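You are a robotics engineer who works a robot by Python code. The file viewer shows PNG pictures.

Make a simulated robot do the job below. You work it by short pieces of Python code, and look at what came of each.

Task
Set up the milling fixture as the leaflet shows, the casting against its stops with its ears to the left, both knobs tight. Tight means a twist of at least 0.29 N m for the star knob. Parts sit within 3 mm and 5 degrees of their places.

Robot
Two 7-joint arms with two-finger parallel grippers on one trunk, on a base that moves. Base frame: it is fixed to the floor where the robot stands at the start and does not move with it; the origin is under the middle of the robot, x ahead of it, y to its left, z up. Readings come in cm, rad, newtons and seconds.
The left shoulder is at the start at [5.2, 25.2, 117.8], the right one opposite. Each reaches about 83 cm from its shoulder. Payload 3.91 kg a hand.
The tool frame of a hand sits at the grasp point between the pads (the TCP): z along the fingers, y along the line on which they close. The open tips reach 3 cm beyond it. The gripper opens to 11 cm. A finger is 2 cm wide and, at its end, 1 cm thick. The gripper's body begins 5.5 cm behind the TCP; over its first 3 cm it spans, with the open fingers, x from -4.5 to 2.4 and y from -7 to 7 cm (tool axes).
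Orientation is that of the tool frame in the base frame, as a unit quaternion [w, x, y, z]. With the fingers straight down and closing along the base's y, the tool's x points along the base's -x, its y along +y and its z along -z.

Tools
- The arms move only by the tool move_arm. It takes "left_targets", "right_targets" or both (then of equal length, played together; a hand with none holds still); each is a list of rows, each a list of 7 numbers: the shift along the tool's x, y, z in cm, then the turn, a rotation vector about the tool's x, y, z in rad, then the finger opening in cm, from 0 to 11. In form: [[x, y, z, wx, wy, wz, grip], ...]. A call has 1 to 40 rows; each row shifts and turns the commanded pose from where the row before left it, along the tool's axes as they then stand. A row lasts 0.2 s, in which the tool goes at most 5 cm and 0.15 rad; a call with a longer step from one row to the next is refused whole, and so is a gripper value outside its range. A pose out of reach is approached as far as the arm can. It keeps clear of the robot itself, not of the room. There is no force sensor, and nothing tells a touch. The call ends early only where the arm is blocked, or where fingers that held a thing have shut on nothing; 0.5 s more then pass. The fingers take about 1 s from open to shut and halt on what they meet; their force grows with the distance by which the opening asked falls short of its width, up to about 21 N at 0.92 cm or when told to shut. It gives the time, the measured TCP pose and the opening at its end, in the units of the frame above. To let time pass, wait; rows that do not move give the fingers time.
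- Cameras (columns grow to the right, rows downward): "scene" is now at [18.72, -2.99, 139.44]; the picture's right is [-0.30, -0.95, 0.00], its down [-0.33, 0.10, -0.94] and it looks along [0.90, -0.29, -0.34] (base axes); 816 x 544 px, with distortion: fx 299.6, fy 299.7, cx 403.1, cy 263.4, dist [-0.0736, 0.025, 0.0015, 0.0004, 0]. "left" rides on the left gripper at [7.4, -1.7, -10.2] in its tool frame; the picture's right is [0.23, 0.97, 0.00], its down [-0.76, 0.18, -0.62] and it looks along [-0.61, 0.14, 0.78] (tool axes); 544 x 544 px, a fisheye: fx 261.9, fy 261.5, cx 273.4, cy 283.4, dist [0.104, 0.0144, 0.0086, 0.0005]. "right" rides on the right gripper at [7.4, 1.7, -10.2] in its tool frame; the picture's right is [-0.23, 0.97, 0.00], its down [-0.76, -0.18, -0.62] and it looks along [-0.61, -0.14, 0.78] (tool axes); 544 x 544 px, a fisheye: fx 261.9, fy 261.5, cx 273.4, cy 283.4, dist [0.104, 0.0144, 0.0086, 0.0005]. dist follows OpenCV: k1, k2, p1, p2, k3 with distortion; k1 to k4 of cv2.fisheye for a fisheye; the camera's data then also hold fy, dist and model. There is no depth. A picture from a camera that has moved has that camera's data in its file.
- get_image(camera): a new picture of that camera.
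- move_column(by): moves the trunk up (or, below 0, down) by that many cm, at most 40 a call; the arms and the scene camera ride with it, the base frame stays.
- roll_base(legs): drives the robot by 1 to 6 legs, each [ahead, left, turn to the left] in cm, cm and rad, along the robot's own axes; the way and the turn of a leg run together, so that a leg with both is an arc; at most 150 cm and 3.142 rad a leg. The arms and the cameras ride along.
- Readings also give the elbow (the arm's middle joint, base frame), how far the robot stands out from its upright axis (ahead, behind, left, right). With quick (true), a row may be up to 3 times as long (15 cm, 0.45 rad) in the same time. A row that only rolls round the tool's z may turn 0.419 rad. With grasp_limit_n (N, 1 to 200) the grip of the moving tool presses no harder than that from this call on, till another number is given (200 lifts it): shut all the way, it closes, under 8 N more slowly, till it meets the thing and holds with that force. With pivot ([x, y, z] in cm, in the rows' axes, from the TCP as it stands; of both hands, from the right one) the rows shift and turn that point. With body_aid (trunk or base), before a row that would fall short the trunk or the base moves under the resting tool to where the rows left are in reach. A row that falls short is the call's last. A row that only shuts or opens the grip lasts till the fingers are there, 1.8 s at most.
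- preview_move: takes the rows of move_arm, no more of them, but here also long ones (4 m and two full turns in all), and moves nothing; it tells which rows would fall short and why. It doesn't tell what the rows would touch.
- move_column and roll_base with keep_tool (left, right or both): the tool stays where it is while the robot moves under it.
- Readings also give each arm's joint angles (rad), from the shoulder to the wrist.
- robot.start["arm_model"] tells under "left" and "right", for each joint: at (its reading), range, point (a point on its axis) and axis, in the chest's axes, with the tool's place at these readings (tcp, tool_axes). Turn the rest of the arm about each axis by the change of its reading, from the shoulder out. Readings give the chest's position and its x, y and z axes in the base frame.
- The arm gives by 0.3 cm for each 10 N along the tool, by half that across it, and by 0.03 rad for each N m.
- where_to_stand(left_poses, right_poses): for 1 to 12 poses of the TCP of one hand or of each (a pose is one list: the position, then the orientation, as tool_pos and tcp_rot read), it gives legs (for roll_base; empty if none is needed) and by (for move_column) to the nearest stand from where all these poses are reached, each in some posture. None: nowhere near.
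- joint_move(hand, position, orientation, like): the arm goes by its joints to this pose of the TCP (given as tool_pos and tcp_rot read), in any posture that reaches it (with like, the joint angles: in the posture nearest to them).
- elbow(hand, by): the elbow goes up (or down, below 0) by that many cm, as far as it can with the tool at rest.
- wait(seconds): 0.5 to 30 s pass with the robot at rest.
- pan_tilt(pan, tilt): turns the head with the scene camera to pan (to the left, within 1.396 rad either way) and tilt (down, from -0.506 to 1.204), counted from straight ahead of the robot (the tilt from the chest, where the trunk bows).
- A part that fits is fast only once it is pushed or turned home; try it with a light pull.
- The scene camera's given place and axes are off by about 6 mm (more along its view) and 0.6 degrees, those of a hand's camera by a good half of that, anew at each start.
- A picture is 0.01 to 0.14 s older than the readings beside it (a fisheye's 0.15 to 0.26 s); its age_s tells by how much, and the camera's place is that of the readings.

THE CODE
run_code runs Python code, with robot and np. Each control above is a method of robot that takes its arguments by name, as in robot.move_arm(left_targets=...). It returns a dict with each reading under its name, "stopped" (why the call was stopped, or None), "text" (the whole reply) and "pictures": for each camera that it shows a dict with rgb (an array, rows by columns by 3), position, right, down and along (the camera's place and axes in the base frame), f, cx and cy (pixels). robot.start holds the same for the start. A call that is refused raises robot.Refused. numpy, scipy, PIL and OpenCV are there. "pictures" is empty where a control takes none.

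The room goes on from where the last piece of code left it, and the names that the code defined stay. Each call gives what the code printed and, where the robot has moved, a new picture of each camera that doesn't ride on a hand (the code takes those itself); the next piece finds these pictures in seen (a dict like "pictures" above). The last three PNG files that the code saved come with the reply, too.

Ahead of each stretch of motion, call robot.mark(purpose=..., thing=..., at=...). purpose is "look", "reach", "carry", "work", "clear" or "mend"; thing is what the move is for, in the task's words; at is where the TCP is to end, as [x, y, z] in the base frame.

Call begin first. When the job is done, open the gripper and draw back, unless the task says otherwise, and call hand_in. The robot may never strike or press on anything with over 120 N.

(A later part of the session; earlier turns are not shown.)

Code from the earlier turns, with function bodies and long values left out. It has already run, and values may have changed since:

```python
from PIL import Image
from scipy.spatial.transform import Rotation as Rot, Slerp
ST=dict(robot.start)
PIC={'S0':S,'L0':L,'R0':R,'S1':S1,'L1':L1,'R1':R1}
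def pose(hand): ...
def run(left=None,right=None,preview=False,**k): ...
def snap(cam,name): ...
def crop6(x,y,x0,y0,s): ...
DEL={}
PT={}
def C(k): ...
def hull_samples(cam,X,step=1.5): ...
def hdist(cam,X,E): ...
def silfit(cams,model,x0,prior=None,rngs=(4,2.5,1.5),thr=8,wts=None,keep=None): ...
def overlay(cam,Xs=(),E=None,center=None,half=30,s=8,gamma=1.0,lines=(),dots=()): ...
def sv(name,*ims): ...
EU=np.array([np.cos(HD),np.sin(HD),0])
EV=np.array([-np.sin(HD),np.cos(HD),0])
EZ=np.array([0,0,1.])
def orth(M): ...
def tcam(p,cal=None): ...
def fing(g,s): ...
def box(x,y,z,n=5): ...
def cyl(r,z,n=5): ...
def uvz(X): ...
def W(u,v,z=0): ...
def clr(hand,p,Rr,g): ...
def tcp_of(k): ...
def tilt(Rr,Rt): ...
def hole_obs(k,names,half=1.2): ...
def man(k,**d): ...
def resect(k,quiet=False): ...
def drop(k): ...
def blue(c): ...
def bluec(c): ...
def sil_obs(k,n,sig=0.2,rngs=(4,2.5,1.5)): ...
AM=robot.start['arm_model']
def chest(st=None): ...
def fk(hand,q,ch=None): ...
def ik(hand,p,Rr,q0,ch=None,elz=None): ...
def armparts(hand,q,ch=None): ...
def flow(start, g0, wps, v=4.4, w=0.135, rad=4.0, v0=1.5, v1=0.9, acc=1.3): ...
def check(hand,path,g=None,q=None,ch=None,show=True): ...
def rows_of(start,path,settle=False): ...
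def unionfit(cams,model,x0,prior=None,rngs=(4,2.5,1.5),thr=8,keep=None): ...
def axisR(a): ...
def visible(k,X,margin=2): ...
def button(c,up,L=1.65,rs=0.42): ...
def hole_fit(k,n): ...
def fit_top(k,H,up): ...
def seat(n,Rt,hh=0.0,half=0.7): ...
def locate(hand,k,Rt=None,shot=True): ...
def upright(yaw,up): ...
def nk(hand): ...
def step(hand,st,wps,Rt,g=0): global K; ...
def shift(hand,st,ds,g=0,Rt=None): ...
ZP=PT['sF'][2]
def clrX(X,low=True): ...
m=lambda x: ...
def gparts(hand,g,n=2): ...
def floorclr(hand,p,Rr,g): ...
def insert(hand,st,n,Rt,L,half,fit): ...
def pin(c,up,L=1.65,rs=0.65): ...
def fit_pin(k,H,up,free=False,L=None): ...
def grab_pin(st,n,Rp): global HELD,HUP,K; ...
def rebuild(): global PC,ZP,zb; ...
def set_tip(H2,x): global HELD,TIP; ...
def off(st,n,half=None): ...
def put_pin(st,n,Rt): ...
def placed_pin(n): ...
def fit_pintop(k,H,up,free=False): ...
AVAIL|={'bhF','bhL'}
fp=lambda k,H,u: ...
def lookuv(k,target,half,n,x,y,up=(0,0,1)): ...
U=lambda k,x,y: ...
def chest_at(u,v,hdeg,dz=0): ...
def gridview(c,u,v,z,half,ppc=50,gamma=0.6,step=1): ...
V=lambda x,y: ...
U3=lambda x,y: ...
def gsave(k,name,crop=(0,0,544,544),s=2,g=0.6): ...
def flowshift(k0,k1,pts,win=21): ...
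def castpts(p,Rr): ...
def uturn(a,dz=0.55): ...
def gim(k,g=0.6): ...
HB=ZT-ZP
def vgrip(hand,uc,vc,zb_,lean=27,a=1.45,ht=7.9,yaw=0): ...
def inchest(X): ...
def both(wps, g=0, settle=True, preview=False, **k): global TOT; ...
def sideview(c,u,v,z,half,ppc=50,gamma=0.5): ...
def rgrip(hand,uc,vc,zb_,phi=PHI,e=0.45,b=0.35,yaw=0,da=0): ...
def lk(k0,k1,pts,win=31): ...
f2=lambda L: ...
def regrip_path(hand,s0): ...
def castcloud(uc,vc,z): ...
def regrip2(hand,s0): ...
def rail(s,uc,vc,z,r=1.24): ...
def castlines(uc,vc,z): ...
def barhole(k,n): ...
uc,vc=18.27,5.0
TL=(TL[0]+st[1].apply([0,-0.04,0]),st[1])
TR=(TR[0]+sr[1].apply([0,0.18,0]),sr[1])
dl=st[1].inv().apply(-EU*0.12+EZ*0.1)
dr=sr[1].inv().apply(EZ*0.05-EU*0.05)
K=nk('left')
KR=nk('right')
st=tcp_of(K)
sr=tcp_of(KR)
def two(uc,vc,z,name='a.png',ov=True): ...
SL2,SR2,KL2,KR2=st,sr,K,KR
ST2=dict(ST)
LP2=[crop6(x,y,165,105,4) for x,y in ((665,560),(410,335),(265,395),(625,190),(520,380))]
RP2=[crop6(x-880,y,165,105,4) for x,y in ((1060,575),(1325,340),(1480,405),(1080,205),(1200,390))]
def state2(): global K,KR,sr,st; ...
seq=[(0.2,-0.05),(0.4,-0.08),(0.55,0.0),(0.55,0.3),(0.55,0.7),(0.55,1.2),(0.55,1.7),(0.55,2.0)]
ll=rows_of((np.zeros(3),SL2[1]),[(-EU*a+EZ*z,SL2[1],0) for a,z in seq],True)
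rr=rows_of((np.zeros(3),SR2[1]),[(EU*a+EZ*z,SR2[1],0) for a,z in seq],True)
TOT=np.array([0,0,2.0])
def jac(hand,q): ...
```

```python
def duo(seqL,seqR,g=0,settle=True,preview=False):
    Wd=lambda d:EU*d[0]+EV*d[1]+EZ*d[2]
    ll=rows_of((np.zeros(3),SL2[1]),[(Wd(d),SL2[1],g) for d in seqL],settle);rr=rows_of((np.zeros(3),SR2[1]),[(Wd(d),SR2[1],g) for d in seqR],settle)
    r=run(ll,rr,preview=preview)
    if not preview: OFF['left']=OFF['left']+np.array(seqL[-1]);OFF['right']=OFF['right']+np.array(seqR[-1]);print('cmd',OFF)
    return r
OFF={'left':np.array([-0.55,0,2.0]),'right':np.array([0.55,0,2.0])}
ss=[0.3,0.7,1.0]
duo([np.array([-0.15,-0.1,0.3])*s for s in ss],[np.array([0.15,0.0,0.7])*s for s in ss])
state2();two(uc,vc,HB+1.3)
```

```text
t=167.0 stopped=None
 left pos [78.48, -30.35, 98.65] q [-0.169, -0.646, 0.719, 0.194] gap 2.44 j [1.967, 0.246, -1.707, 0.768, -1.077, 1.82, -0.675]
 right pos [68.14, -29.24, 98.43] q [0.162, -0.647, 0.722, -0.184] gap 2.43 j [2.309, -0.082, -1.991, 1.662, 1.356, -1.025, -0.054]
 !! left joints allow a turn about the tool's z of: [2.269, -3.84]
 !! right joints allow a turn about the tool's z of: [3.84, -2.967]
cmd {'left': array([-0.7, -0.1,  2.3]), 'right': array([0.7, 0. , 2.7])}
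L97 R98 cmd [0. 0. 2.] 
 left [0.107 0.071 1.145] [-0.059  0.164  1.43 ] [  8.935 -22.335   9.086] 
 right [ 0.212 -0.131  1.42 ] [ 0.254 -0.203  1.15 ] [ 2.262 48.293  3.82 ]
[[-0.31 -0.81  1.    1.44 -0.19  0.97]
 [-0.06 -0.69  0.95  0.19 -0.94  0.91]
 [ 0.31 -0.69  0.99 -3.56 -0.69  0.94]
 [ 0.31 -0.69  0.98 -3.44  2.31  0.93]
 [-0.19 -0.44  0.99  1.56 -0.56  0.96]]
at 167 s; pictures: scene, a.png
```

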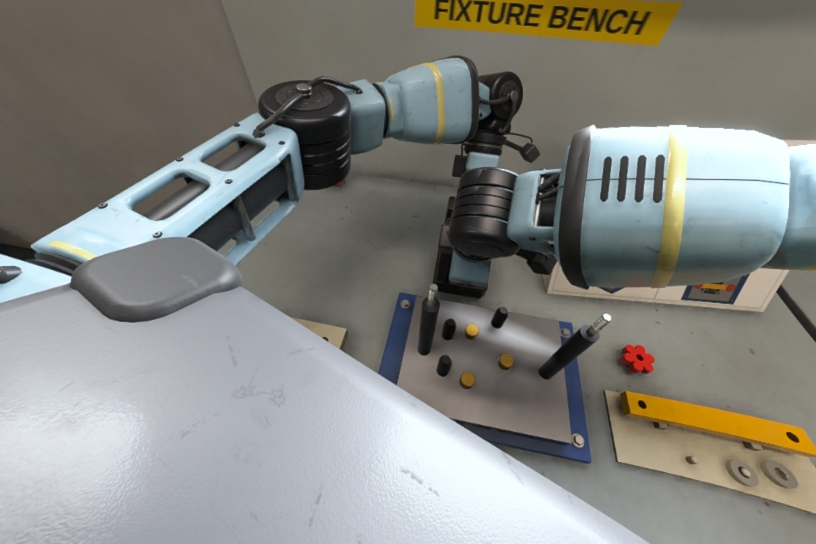

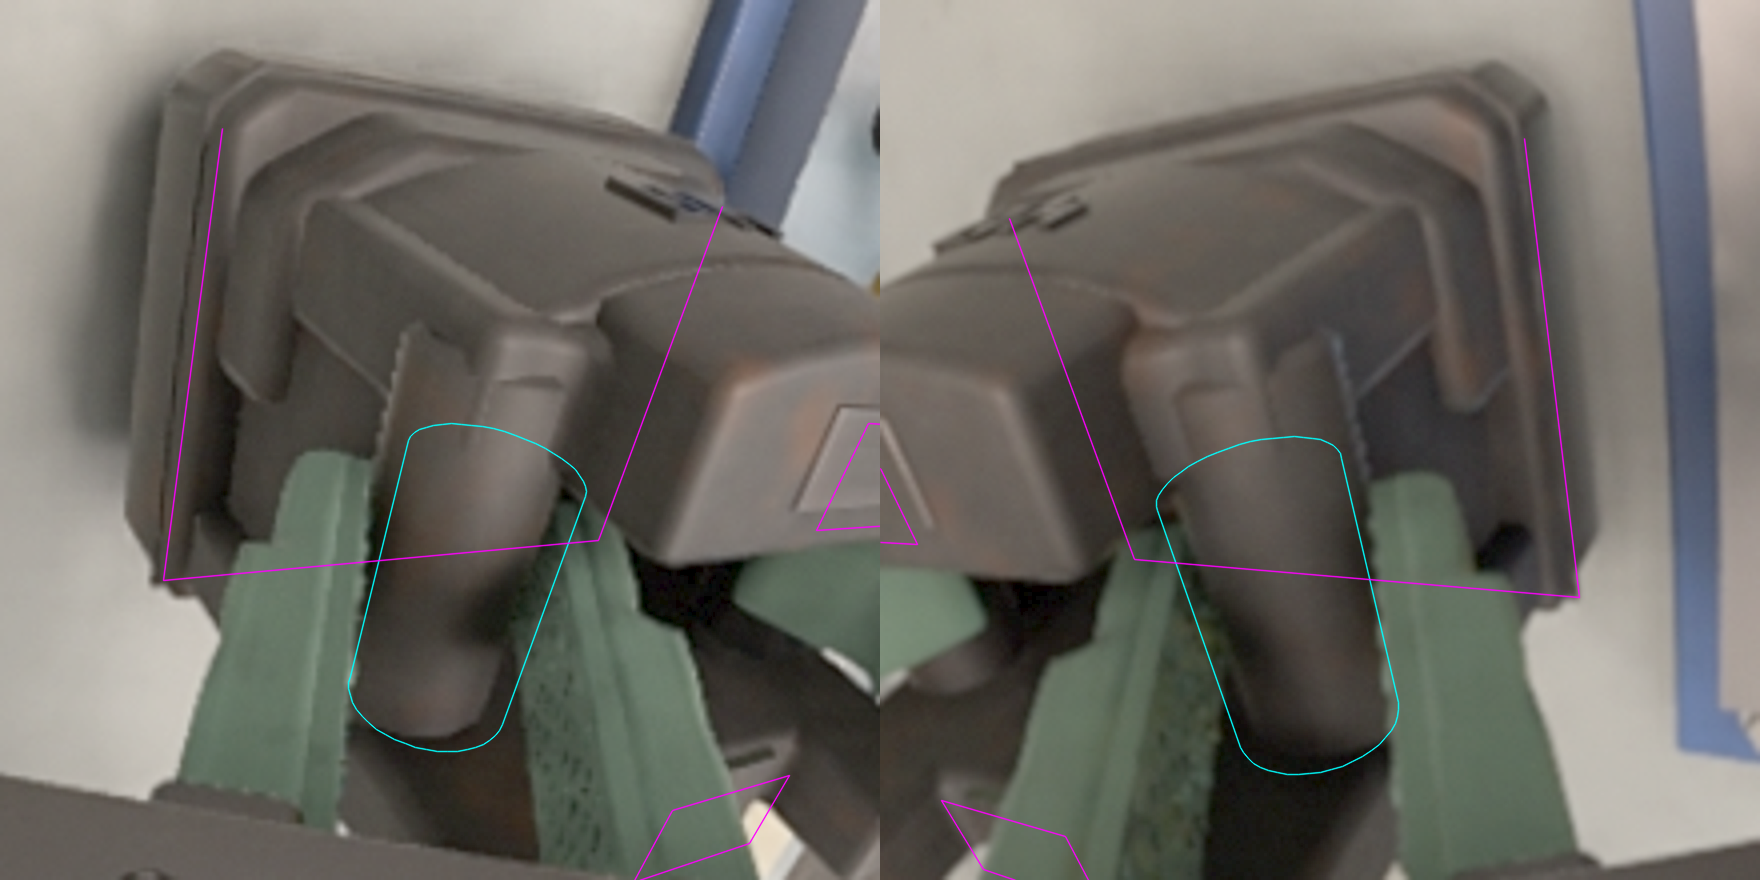

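```python
I3=Rot.identity()
c0=np.array([18.25,5.0,-2.1])
def cpath(c0,wps,**k): return [p for p,_,_ in flow((np.array(c0,float),I3),0,[(np.array(w_,float),I3) for w_ in wps],**k)]
Wd=lambda d:EU*d[0]+EV*d[1]+EZ*d[2]
BASEBOX=box((-5.75,5.75),(-4.85,4.9),(0,3.4),25)
def cclr(c):
    X=W(*c)+BASEBOX[:,:1]*EU+BASEBOX[:,1:2]*EV+BASEBOX[:,2:]*EZ
    X=np.vstack([X,castcloud(*c)]);U=np.array([uvz(x) for x in X[::1]]) if False else np.c_[(X-W(0,0,0))@EU,(X-W(0,0,0))@EV,X[:,2]-ZP]
    best=99
    for (a,b,r0,zt) in ((0,9.48,1,14),(0,-9.48,1,14),(0,9.48,.5,18),(0,-9.48,.5,18),(-2.76,6.12,1,4.5),(3.23,6.11,1,4.5),(7.05,-1.81,1,4.5)):
        x=np.hypot(U[:,0]-a,U[:,1]-b)-r0;y=U[:,2]-zt;best=min(best,np.where((x<0)&(y<0),np.maximum(x,y),np.hypot(np.maximum(x,0),np.maximum(y,0))).min())
    for ue,zt in ((10.9,-1.5),(9.3,0)):
        best=min(best,np.hypot(np.maximum(U[:,0]-ue,0),np.maximum(U[:,2]-zt,0)).min())
    return best
P1=cpath(c0,[(16.3,3.3,2.0),(14.9,1.2,5.9),(9,-0.2,5.9),(-0.3,-0.4,5.7)],v=1.6,v0=0.4,v1=0.4,acc=0.35,rad=2.0)
print(len(P1),np.round([cclr(c) for c in P1],1))
for hand in ('left','right'):
    p,Rr=pose(hand);q=np.array(ST[hand+'_joint angles']);path=[(p+Wd(c-c0),Rr,0) for c in P1]
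    check(hand,path,2.4)
    for i,(pp,RR,_) in enumerate(path):
        q,e=ik(hand,pp,RR,q)
        if i%3==0 or i==len(path)-1: print('  ',i,np.round(q,2),np.round(uvz(fk(hand,q)[2][3]),1),np.round(uvz(fk(hand,q)[2][5]),1))
    print(AM[hand]['range'])
duo([c-c0 for c in P1],[c-c0 for c in P1],preview=True)
```

```text
19 [1.4 1.2 1.4 2.  2.4 1.9 1.4 1.3 1.4 1.4 1.4 1.4 1.3 1.3 1.3 1.2 1.2 1.2 1.3]
n 19 hand [13.6 13.4 13.2 13.1 13.2 13.4 13.8 13.7 13.  12.2 11.5 10.6  9.9  9.3  9.   8.4  8.   7.8  7.7] 
 arm [15.1 15.3 15.6 15.9 16.1 16.1 16.2 16.5 16.9 17.3 17.7 17.7 17.2 16.6 16.  15.4 14.9 14.6 14.5] 
 ikerr 0.00 q [ 2.109  0.361 -1.616  1.578 -0.916  1.588 -0.004] elbow [ 68.826  -3.928 122.36 ]
   0 [ 1.97  0.25 -1.7   0.78 -1.07  1.82 -0.66] [10.7 26.6 28.4] [32.7  5.1 26.1]
   3 [ 2.02  0.25 -1.69  0.85 -1.04  1.84 -0.59] [10.7 26.8 29.8] [31.4  4.  28.8]
   6 [ 2.07  0.22 -1.66  0.87 -1.    1.87 -0.51] [10.4 26.  31.8] [29.8  2.  32.7]
   9 [ 2.09  0.27 -1.64  1.08 -0.96  1.8  -0.35] [10.6 27.4 32.5] [25.7  0.6 33.8]
   12 [ 2.1   0.32 -1.63  1.31 -0.94  1.71 -0.2 ] [10.8 29.1 32.7] [21.   0.  33.7]
   15 [ 2.11  0.35 -1.62  1.5  -0.92  1.63 -0.06] [10.8 30.2 32.9] [16.5 -0.1 33.6]
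   18 [ 2.11  0.36 -1.62  1.58 -0.92  1.59 -0.  ] [10.8 30.5 33. ] [14.3 -0.1 33.6]
[[-1.15192, 2.96706], [-0.40143, 2.56563], [-2.56563, 2.56563], [0.03491, 2.51327], [-2.86234, 2.86234], [-2.00713, 2.00713], [-3.00197, 3.00197]]
n 19 hand [2.7 2.8 2.7 2.9 3.5 4.2 4.9 5.3 4.9 4.8 5.  5.6 6.1 6.6 7.1 7.5 7.6 7.7 7.8] 
 arm [ 5.4  5.9  6.7  7.9  9.2 10.7 12.1 13.3 13.9 14.3 14.8 15.3 15.8 16.3 16.8 17.4 17.8 18.1 18.2] 
 ikerr 0.00 q [ 2.599  0.206 -1.83   2.397  1.416 -1.174  0.333] elbow [ 36.882 -58.793 136.931]
   0 [ 2.32 -0.07 -1.99  1.67  1.35 -1.02 -0.05] [ -7.8 -20.5  38.7] [ 3.8  5.2 26.1]
   3 [ 2.37 -0.01 -1.96  1.75  1.39 -1.05 -0.06] [ -8.8 -22.1  40.7] [ 2.5  4.1 28.8]
   6 [ 2.45  0.08 -1.91  1.84  1.45 -1.09 -0.09] [-10.7 -24.5  43.2] [ 0.9  2.1 32.8]
   9 [ 2.51  0.15 -1.9   2.01  1.45 -1.11  0.  ] [-12.4 -26.6  44.9] [-3.2  0.7 33.8]
   12 [ 2.55  0.2  -1.88  2.18  1.42 -1.13  0.13] [-13.7 -27.6  46. ] [-7.9  0.1 33.7]
   15 [ 2.58  0.21 -1.85  2.33  1.42 -1.16  0.27] [-14.5 -27.7  47.1] [-12.4   0.   33.6]
   18 [ 2.6   0.21 -1.83  2.4   1.42 -1.17  0.33] [-14.8 -27.6  47.6] [-14.6  -0.   33.6]
[[-1.15192, 2.96706], [-0.40143, 2.56563], [-2.56563, 2.56563], [0.03491, 2.51327], [-2.86234, 2.86234], [-2.00713, 2.00713], [-3.00197, 3.00197]]
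21 rows: every row is in reach
at 167 s; pictures: scene
```

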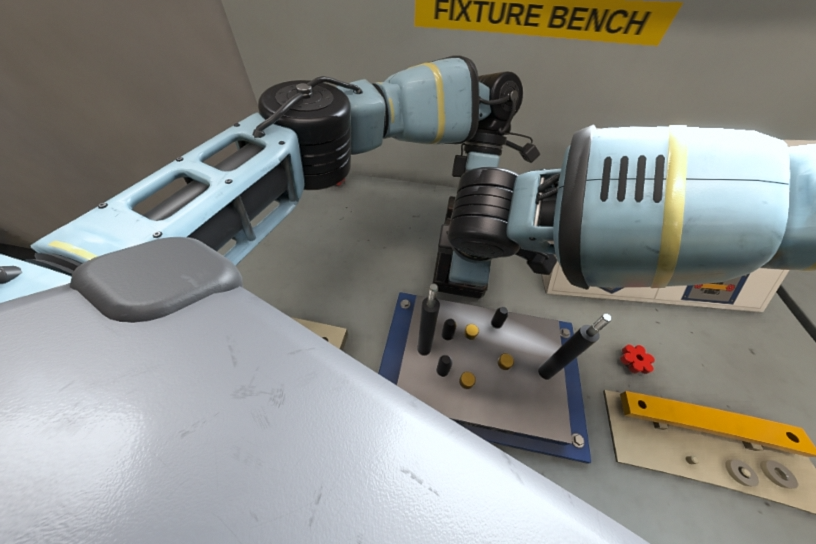

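```python
c1=np.array([15.0,1.0,5.9])
P1=cpath(c0,[(16.6,3.4,1.8),c1],v=1.6,v0=0.4,v1=0.5,acc=0.4,rad=2.0);print(np.round([cclr(c) for c in P1],1))
sq=[min(0.15,0.08*(i+1)) for i in range(len(P1))]
duo([c-c0-np.array([s,0,0]) for c,s in zip(P1,sq)],[c-c0+np.array([s,0,0]) for c,s in zip(P1,sq)])
state2();two(*c1)
Image.fromarray(np.hstack([PIC[K]['rgb'],PIC[KR]['rgb']])).resize((1904,952),Image.BICUBIC).save('b.png')
```

```text
[1.5 1.2 1.6 2.2 2.5 2.  1.7 1.7 1.8]
t=169.3 stopped=None
 left pos [74.91, -33.92, 106.48] q [-0.165, -0.647, 0.72, 0.19] gap 2.44 j [2.082, 0.208, -1.644, 0.86, -1.012, 1.881, -0.494]
 right pos [64.35, -32.6, 106.44] q [0.159, -0.647, 0.723, -0.182] gap 2.43 j [2.477, 0.094, -1.908, 1.848, 1.496, -1.086, -0.113]
 !! left joints allow a turn about the tool's z of: [2.443, -3.84]
 !! right joints allow a turn about the tool's z of: [3.142, -2.793]
cmd {'left': array([-4.1, -4.1, 10.3]), 'right': array([-2.4, -4. , 10.7])}
L99 R100 cmd [0. 0. 2.] 
 left [-3.269 -3.826  9.227] [-3.207 -3.782  9.26 ] [  8.906 -32.56   11.829] 
 right [-3.    -4.199  9.371] [-3.136 -3.965  9.16 ] [ 0.372 54.921  4.057]
[[-0.44 -0.69  1.    0.69 -0.56  0.98]
 [-0.31 -0.69  0.89 -0.19 -1.31  0.94]
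 [ 0.44 -1.19  0.97 -3.94 -0.69  0.92]
 [ 0.31 -0.69  0.98 -3.31  2.56  0.78]
 [-0.44 -0.44  0.99 -1.19  0.56  0.62]]
at 169 s; pictures: scene, a.png, b.png
```

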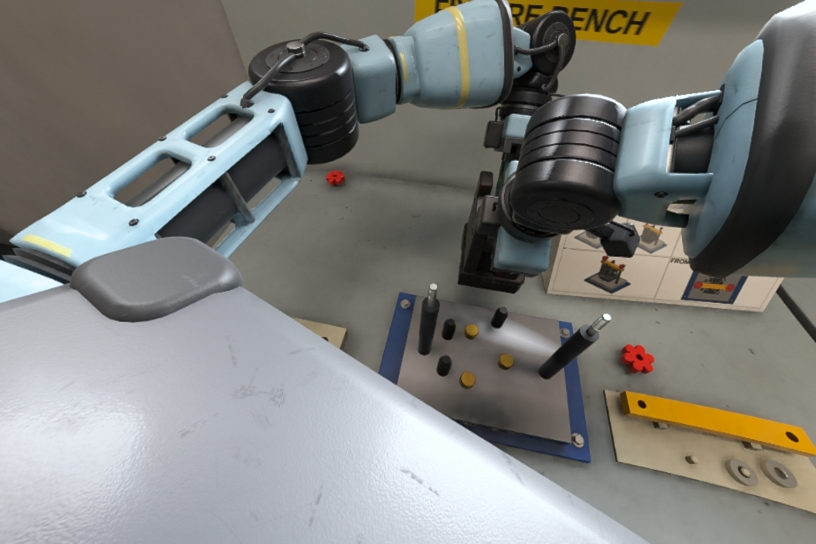

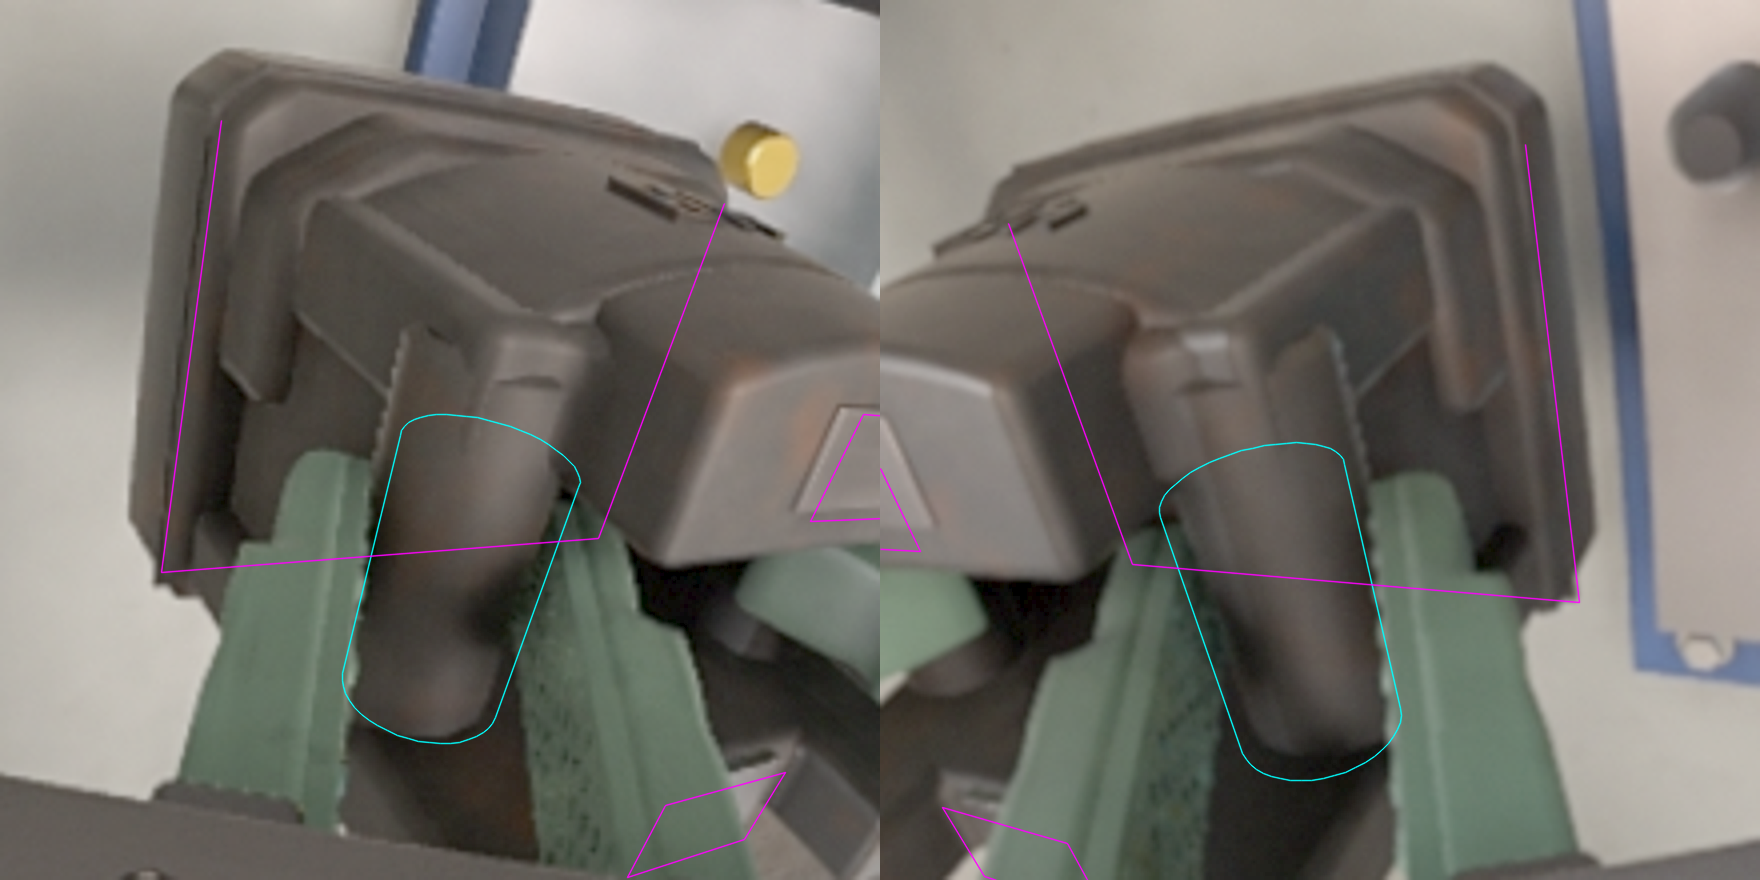

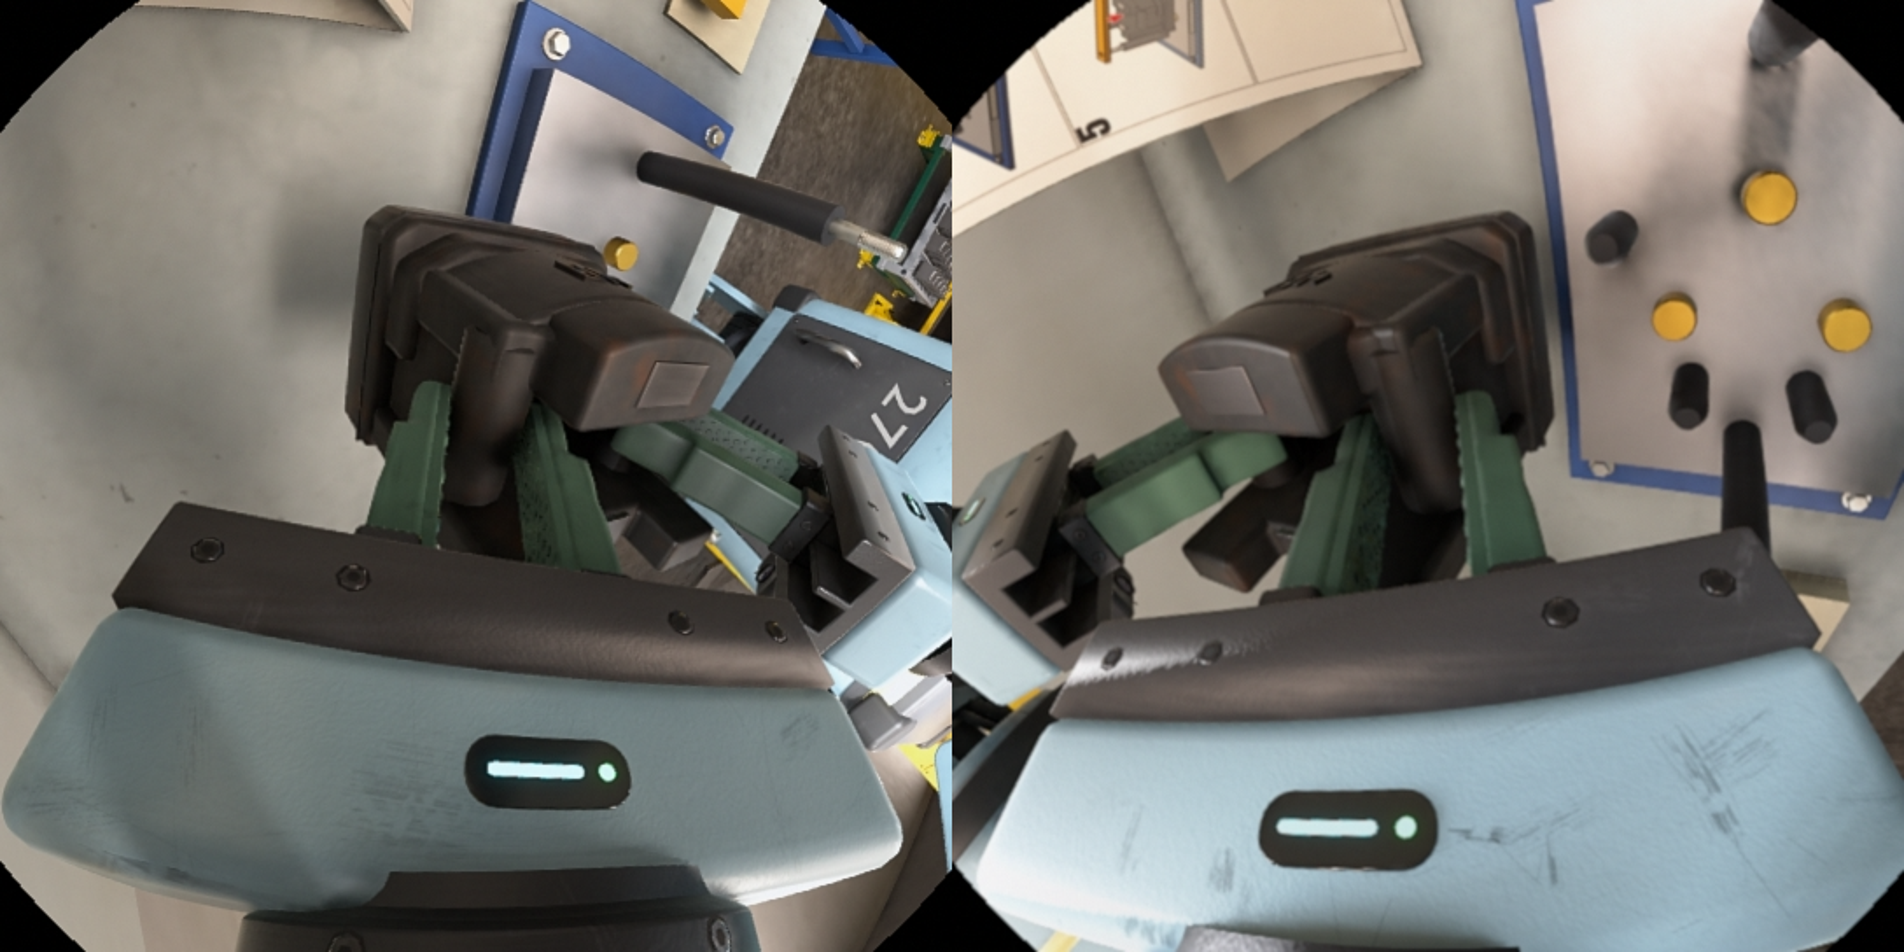

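```python
print(uvz(seen['scene']['position']),uvz(ST['chest position']),{k:v for k,v in ST.items() if 'elbow' in k or 'stands' in k})
AV0=set(AVAIL)
AVAIL={'gsF','gsR','gsB','bhF','bhL'}
sr=locate('right',KR,SR2[1],shot=False);print(DEL[KR],uvz(sr[0])-uvz(SR2[0]))
c2=np.array([-0.2,-0.4,5.7])
P2=cpath(c1,[(9,-0.2,5.9),c2],v=1.7,v0=0.5,v1=0.4,acc=0.4,rad=2.0)
duo([c-c1 for c in P2],[c-c1+np.array([0,0,0.15]) for c in P2],preview=True)
print({k:uvz(v) for k,v in PT.items() if k[0] in 'kgb'})
```

```text
[-19.003   9.201  45.08 ] [-32.394   9.627  29.33 ] {'left_elbow': [67.16, -8.88, 121.61], 'right_elbow': [40.04, -56.86, 133.57], 'stands out': [71.0, 28.0, 36.2, 32.2]}
R100 del [-0.036 -0.005 -0.103] [-0.538  0.553 -0.515] res {'bhF': 0.23, 'bhL': 0.26, 'gsB': 0.19, 'gsF': 0.28, 'gsR': 0.21}
 tcp [ 64.436 -32.729 106.538] uvz [ 9.702  1.422 17.188] tilt [ 0.643 55.385  4.894]
[-0.036 -0.005 -0.103 -0.001  0.001 -0.001] [-3.048 -4.131  9.318]
15 rows: every row is in reach
{'barL': array([ -2.114, -23.5  ,  -0.024]), 'barR': array([ -2.16 , -42.511,  -0.026]), 'blkBL': array([ 1.322, 38.958, -0.98 ]), 'blkBR': array([ 1.271, 23.04 , -0.98 ]), 'blkFL': array([-10.707,  38.995,  -0.98 ]), 'blkFR': array([-10.743,  23.031,  -0.983]), 'blueFL': array([-10.66 ,  15.967,  -2.443]), 'blueFR': array([-10.653, -15.827,  -2.442]), 'knobL': array([42.138, 40.062, -0.825]), 'knobR': array([  5.86 , -25.742,  -0.825]), 'g0': array([-7.733, 26.014, -0.257]), 'b0': array([-1.735, 25.992,  1.24 ]), 'g1': array([-7.716, 31.008, -0.259]), 'b1': array([-1.728, 30.998,  1.24 ]), 'g2': array([-7.718, 35.998, -0.26 ]), 'b2': array([-1.724, 35.994,  1.243]), 'k0': array([-7.727, 26.016, -0.981]), 'k1': array([-7.719, 31.008, -0.977]), 'k2': array([-7.709, 36.002, -0.98 ]), 'gsF': array([-3.777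,  2.415,  0.735]), 'gsR': array([ 0.248, -3.189,  0.741]), 'gsB': array([4.233, 2.397, 0.74 ]), 'bhF': array([-2.737,  6.138,  2.238]), 'bhL': array([3.216, 6.111, 2.262]), 'bhB': array([ 7.01 , -1.816,  2.238])}
at 169 s; pictures: scene
```

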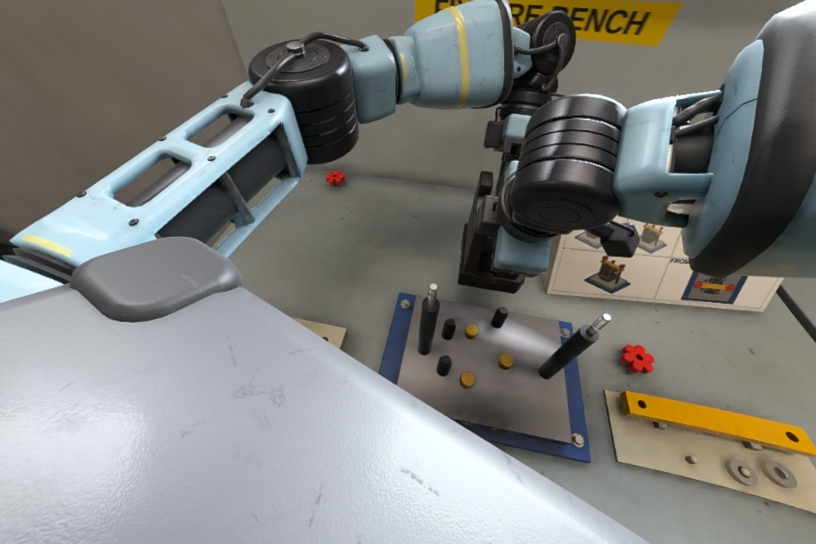

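```python
duo([c-c1 for c in P2],[c-c1+np.array([0,0,min(0.15,0.05*(i+1))]) for i,c in enumerate(P2)])
state2();two(*c2)
Image.fromarray(np.hstack([PIC[K]['rgb'],PIC[KR]['rgb']])).resize((1904,952),Image.BICUBIC).save('b.png')
```

```text
t=172.4 stopped=None
 left pos [59.78, -33.73, 106.31] q [-0.165, -0.647, 0.72, 0.189] gap 2.41 j [2.103, 0.361, -1.611, 1.571, -0.932, 1.593, -0.009]
 right pos [49.22, -32.58, 106.88] q [0.162, -0.647, 0.722, -0.183] gap 2.43 j [2.62, 0.204, -1.829, 2.381, 1.445, -1.159, 0.316]
 !! left joints allow a turn about the tool's z of: [3.142, -3.665]
 !! right joints allow a turn about the tool's z of: [2.793, -2.094]
cmd {'left': array([-19.3,  -5.5,  10.1]), 'right': array([-17.6 ,  -5.4 ,  10.65])}
L101 R102 cmd [0. 0. 2.] 
 left [-18.294  -5.295   9.079] [-18.264  -5.284   9.09 ] [  8.552 -33.55    9.809] 
 right [-18.047  -5.754   9.572] [-18.174  -5.637   9.6  ] [ 0.493 46.375  2.101]
[[-1.19 -0.31  0.92 -1.69 -2.81  0.97]
 [-0.31 -1.19  0.69 -0.06 -2.19  0.88]
 [ 5.31  0.44  0.8  -0.31 -1.69  0.74]
 [ 2.44  0.44  0.86 -0.31  1.31  0.48]
 [-5.69 -1.69  0.62 -6.44  0.06  0.57]]
at 172 s; pictures: scene, a.png, b.png
```

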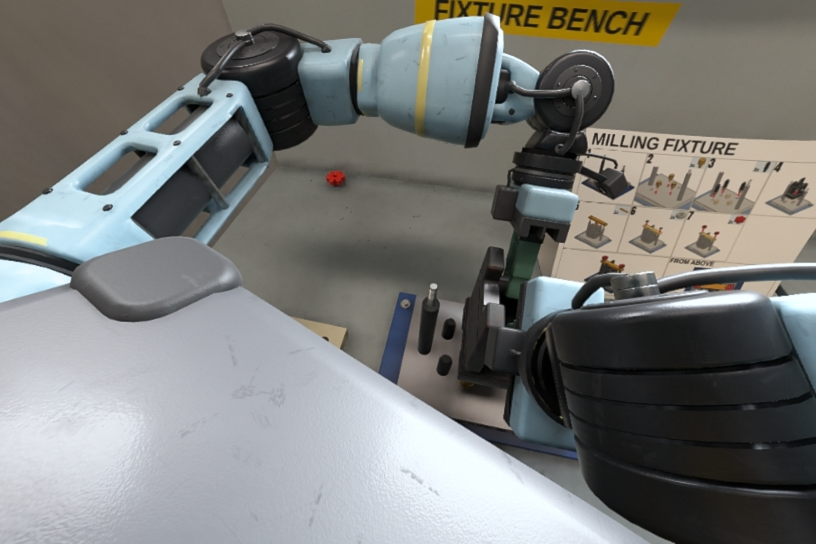

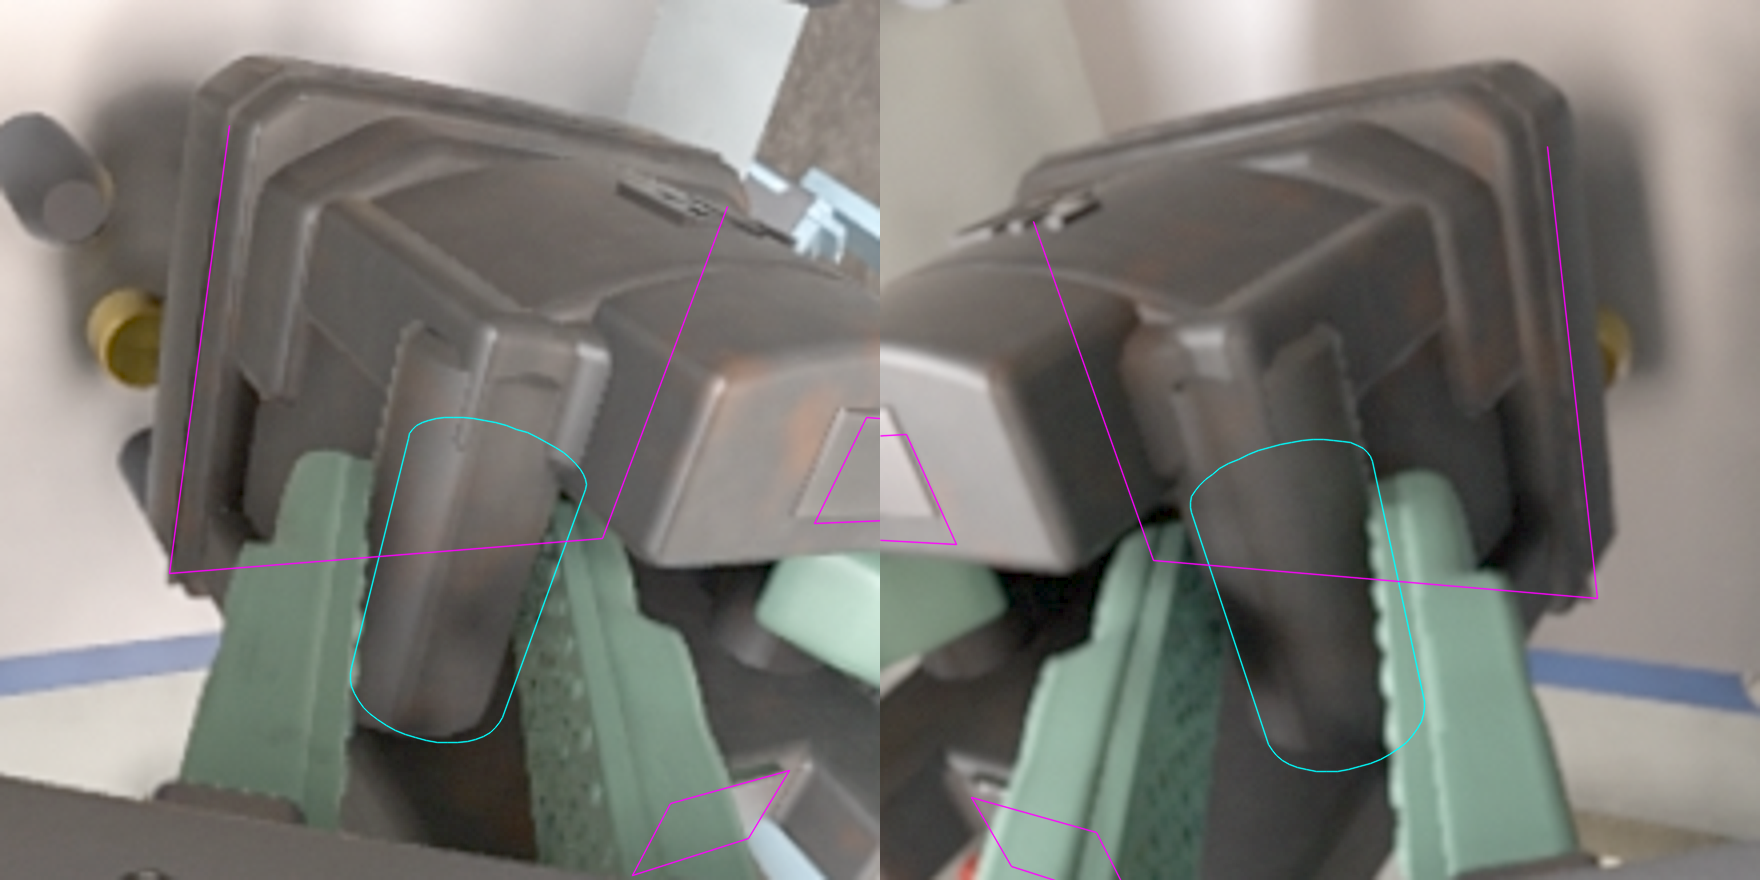

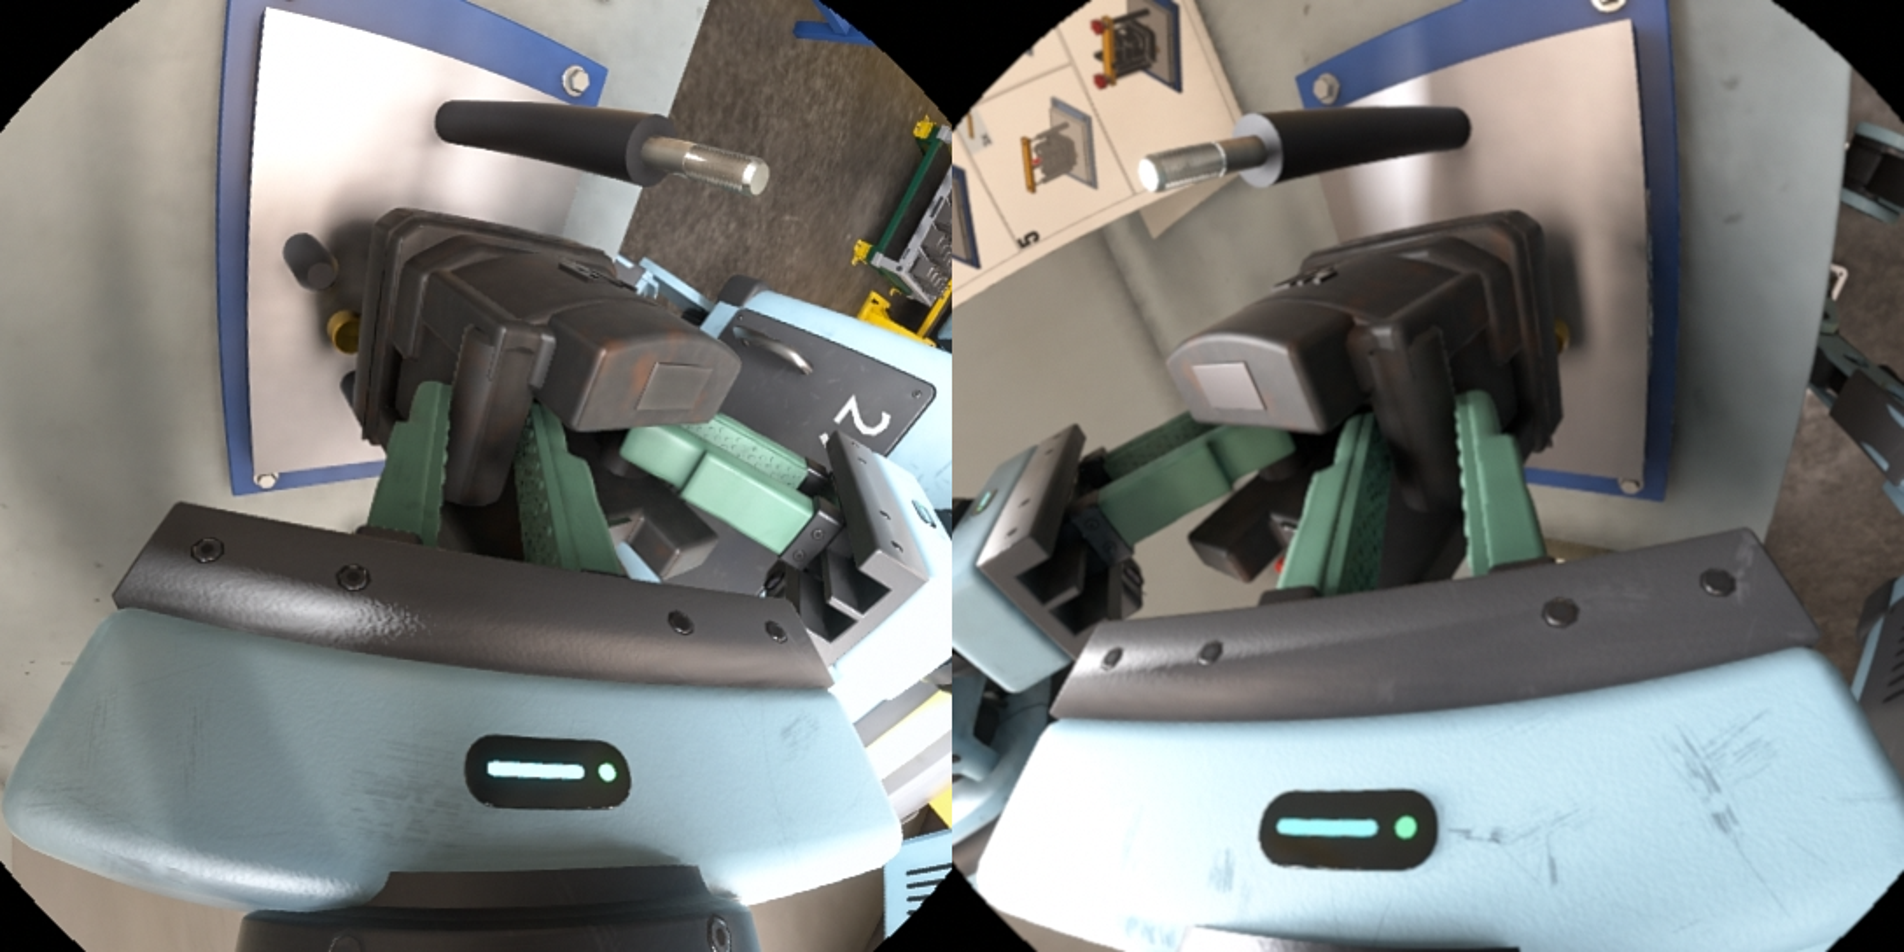

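```python
ss=[0.1,0.28,0.5,0.72,0.9,1.0]
duo([np.array([-0.1*min(1,3*s),0.05*s,-3.55*s]) for s in ss],[np.array([-0.1*min(1,3*s),0.15*s,-4.0*s]) for s in ss])
state2();two(-0.14,-0.37,2.1)
Image.fromarray(np.hstack([PIC[K]['rgb'],PIC[KR]['rgb']])).resize((1904,952),Image.BICUBIC).save('b.png')
```

```text
t=174.3 stopped=None
 left pos [59.52, -33.53, 102.67] q [-0.166, -0.648, 0.718, 0.19] gap 2.44 j [2.046, 0.37, -1.641, 1.597, -0.984, 1.543, -0.016]
 right pos [49.02, -32.28, 102.74] q [0.163, -0.647, 0.722, -0.183] gap 2.38 j [2.55, 0.145, -1.913, 2.405, 1.295, -1.147, 0.429]
 !! left joints allow a turn about the tool's z of: [3.142, -3.665]
 !! right joints allow a turn about the tool's z of: [2.967, -2.269]
cmd {'left': array([-19.4 ,  -5.45,   6.55]), 'right': array([-17.7 ,  -5.25,   6.65])}
L103 R104 cmd [0. 0. 2.] 
 left [-18.557  -5.087   5.469] [-18.545  -5.115   5.45 ] [ 10.294 -32.349  14.529] 
 right [-18.461  -5.552   5.528] [-18.406  -5.361   5.46 ] [ 2.608 47.58   3.477]
[[ -0.94  -1.56   0.95   0.44  -1.56   0.97]
 [ -0.19  -1.44   0.75   0.06  -1.69   0.93]
 [  1.56  -0.06   0.84   0.69  -1.69   0.61]
 [  0.44  -0.44   0.94  -3.56 -12.31   0.57]
 [ -4.44  -1.69   0.68  -3.06  -0.31   0.54]]
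at 174 s; pictures: scene, a.png, b.png
```

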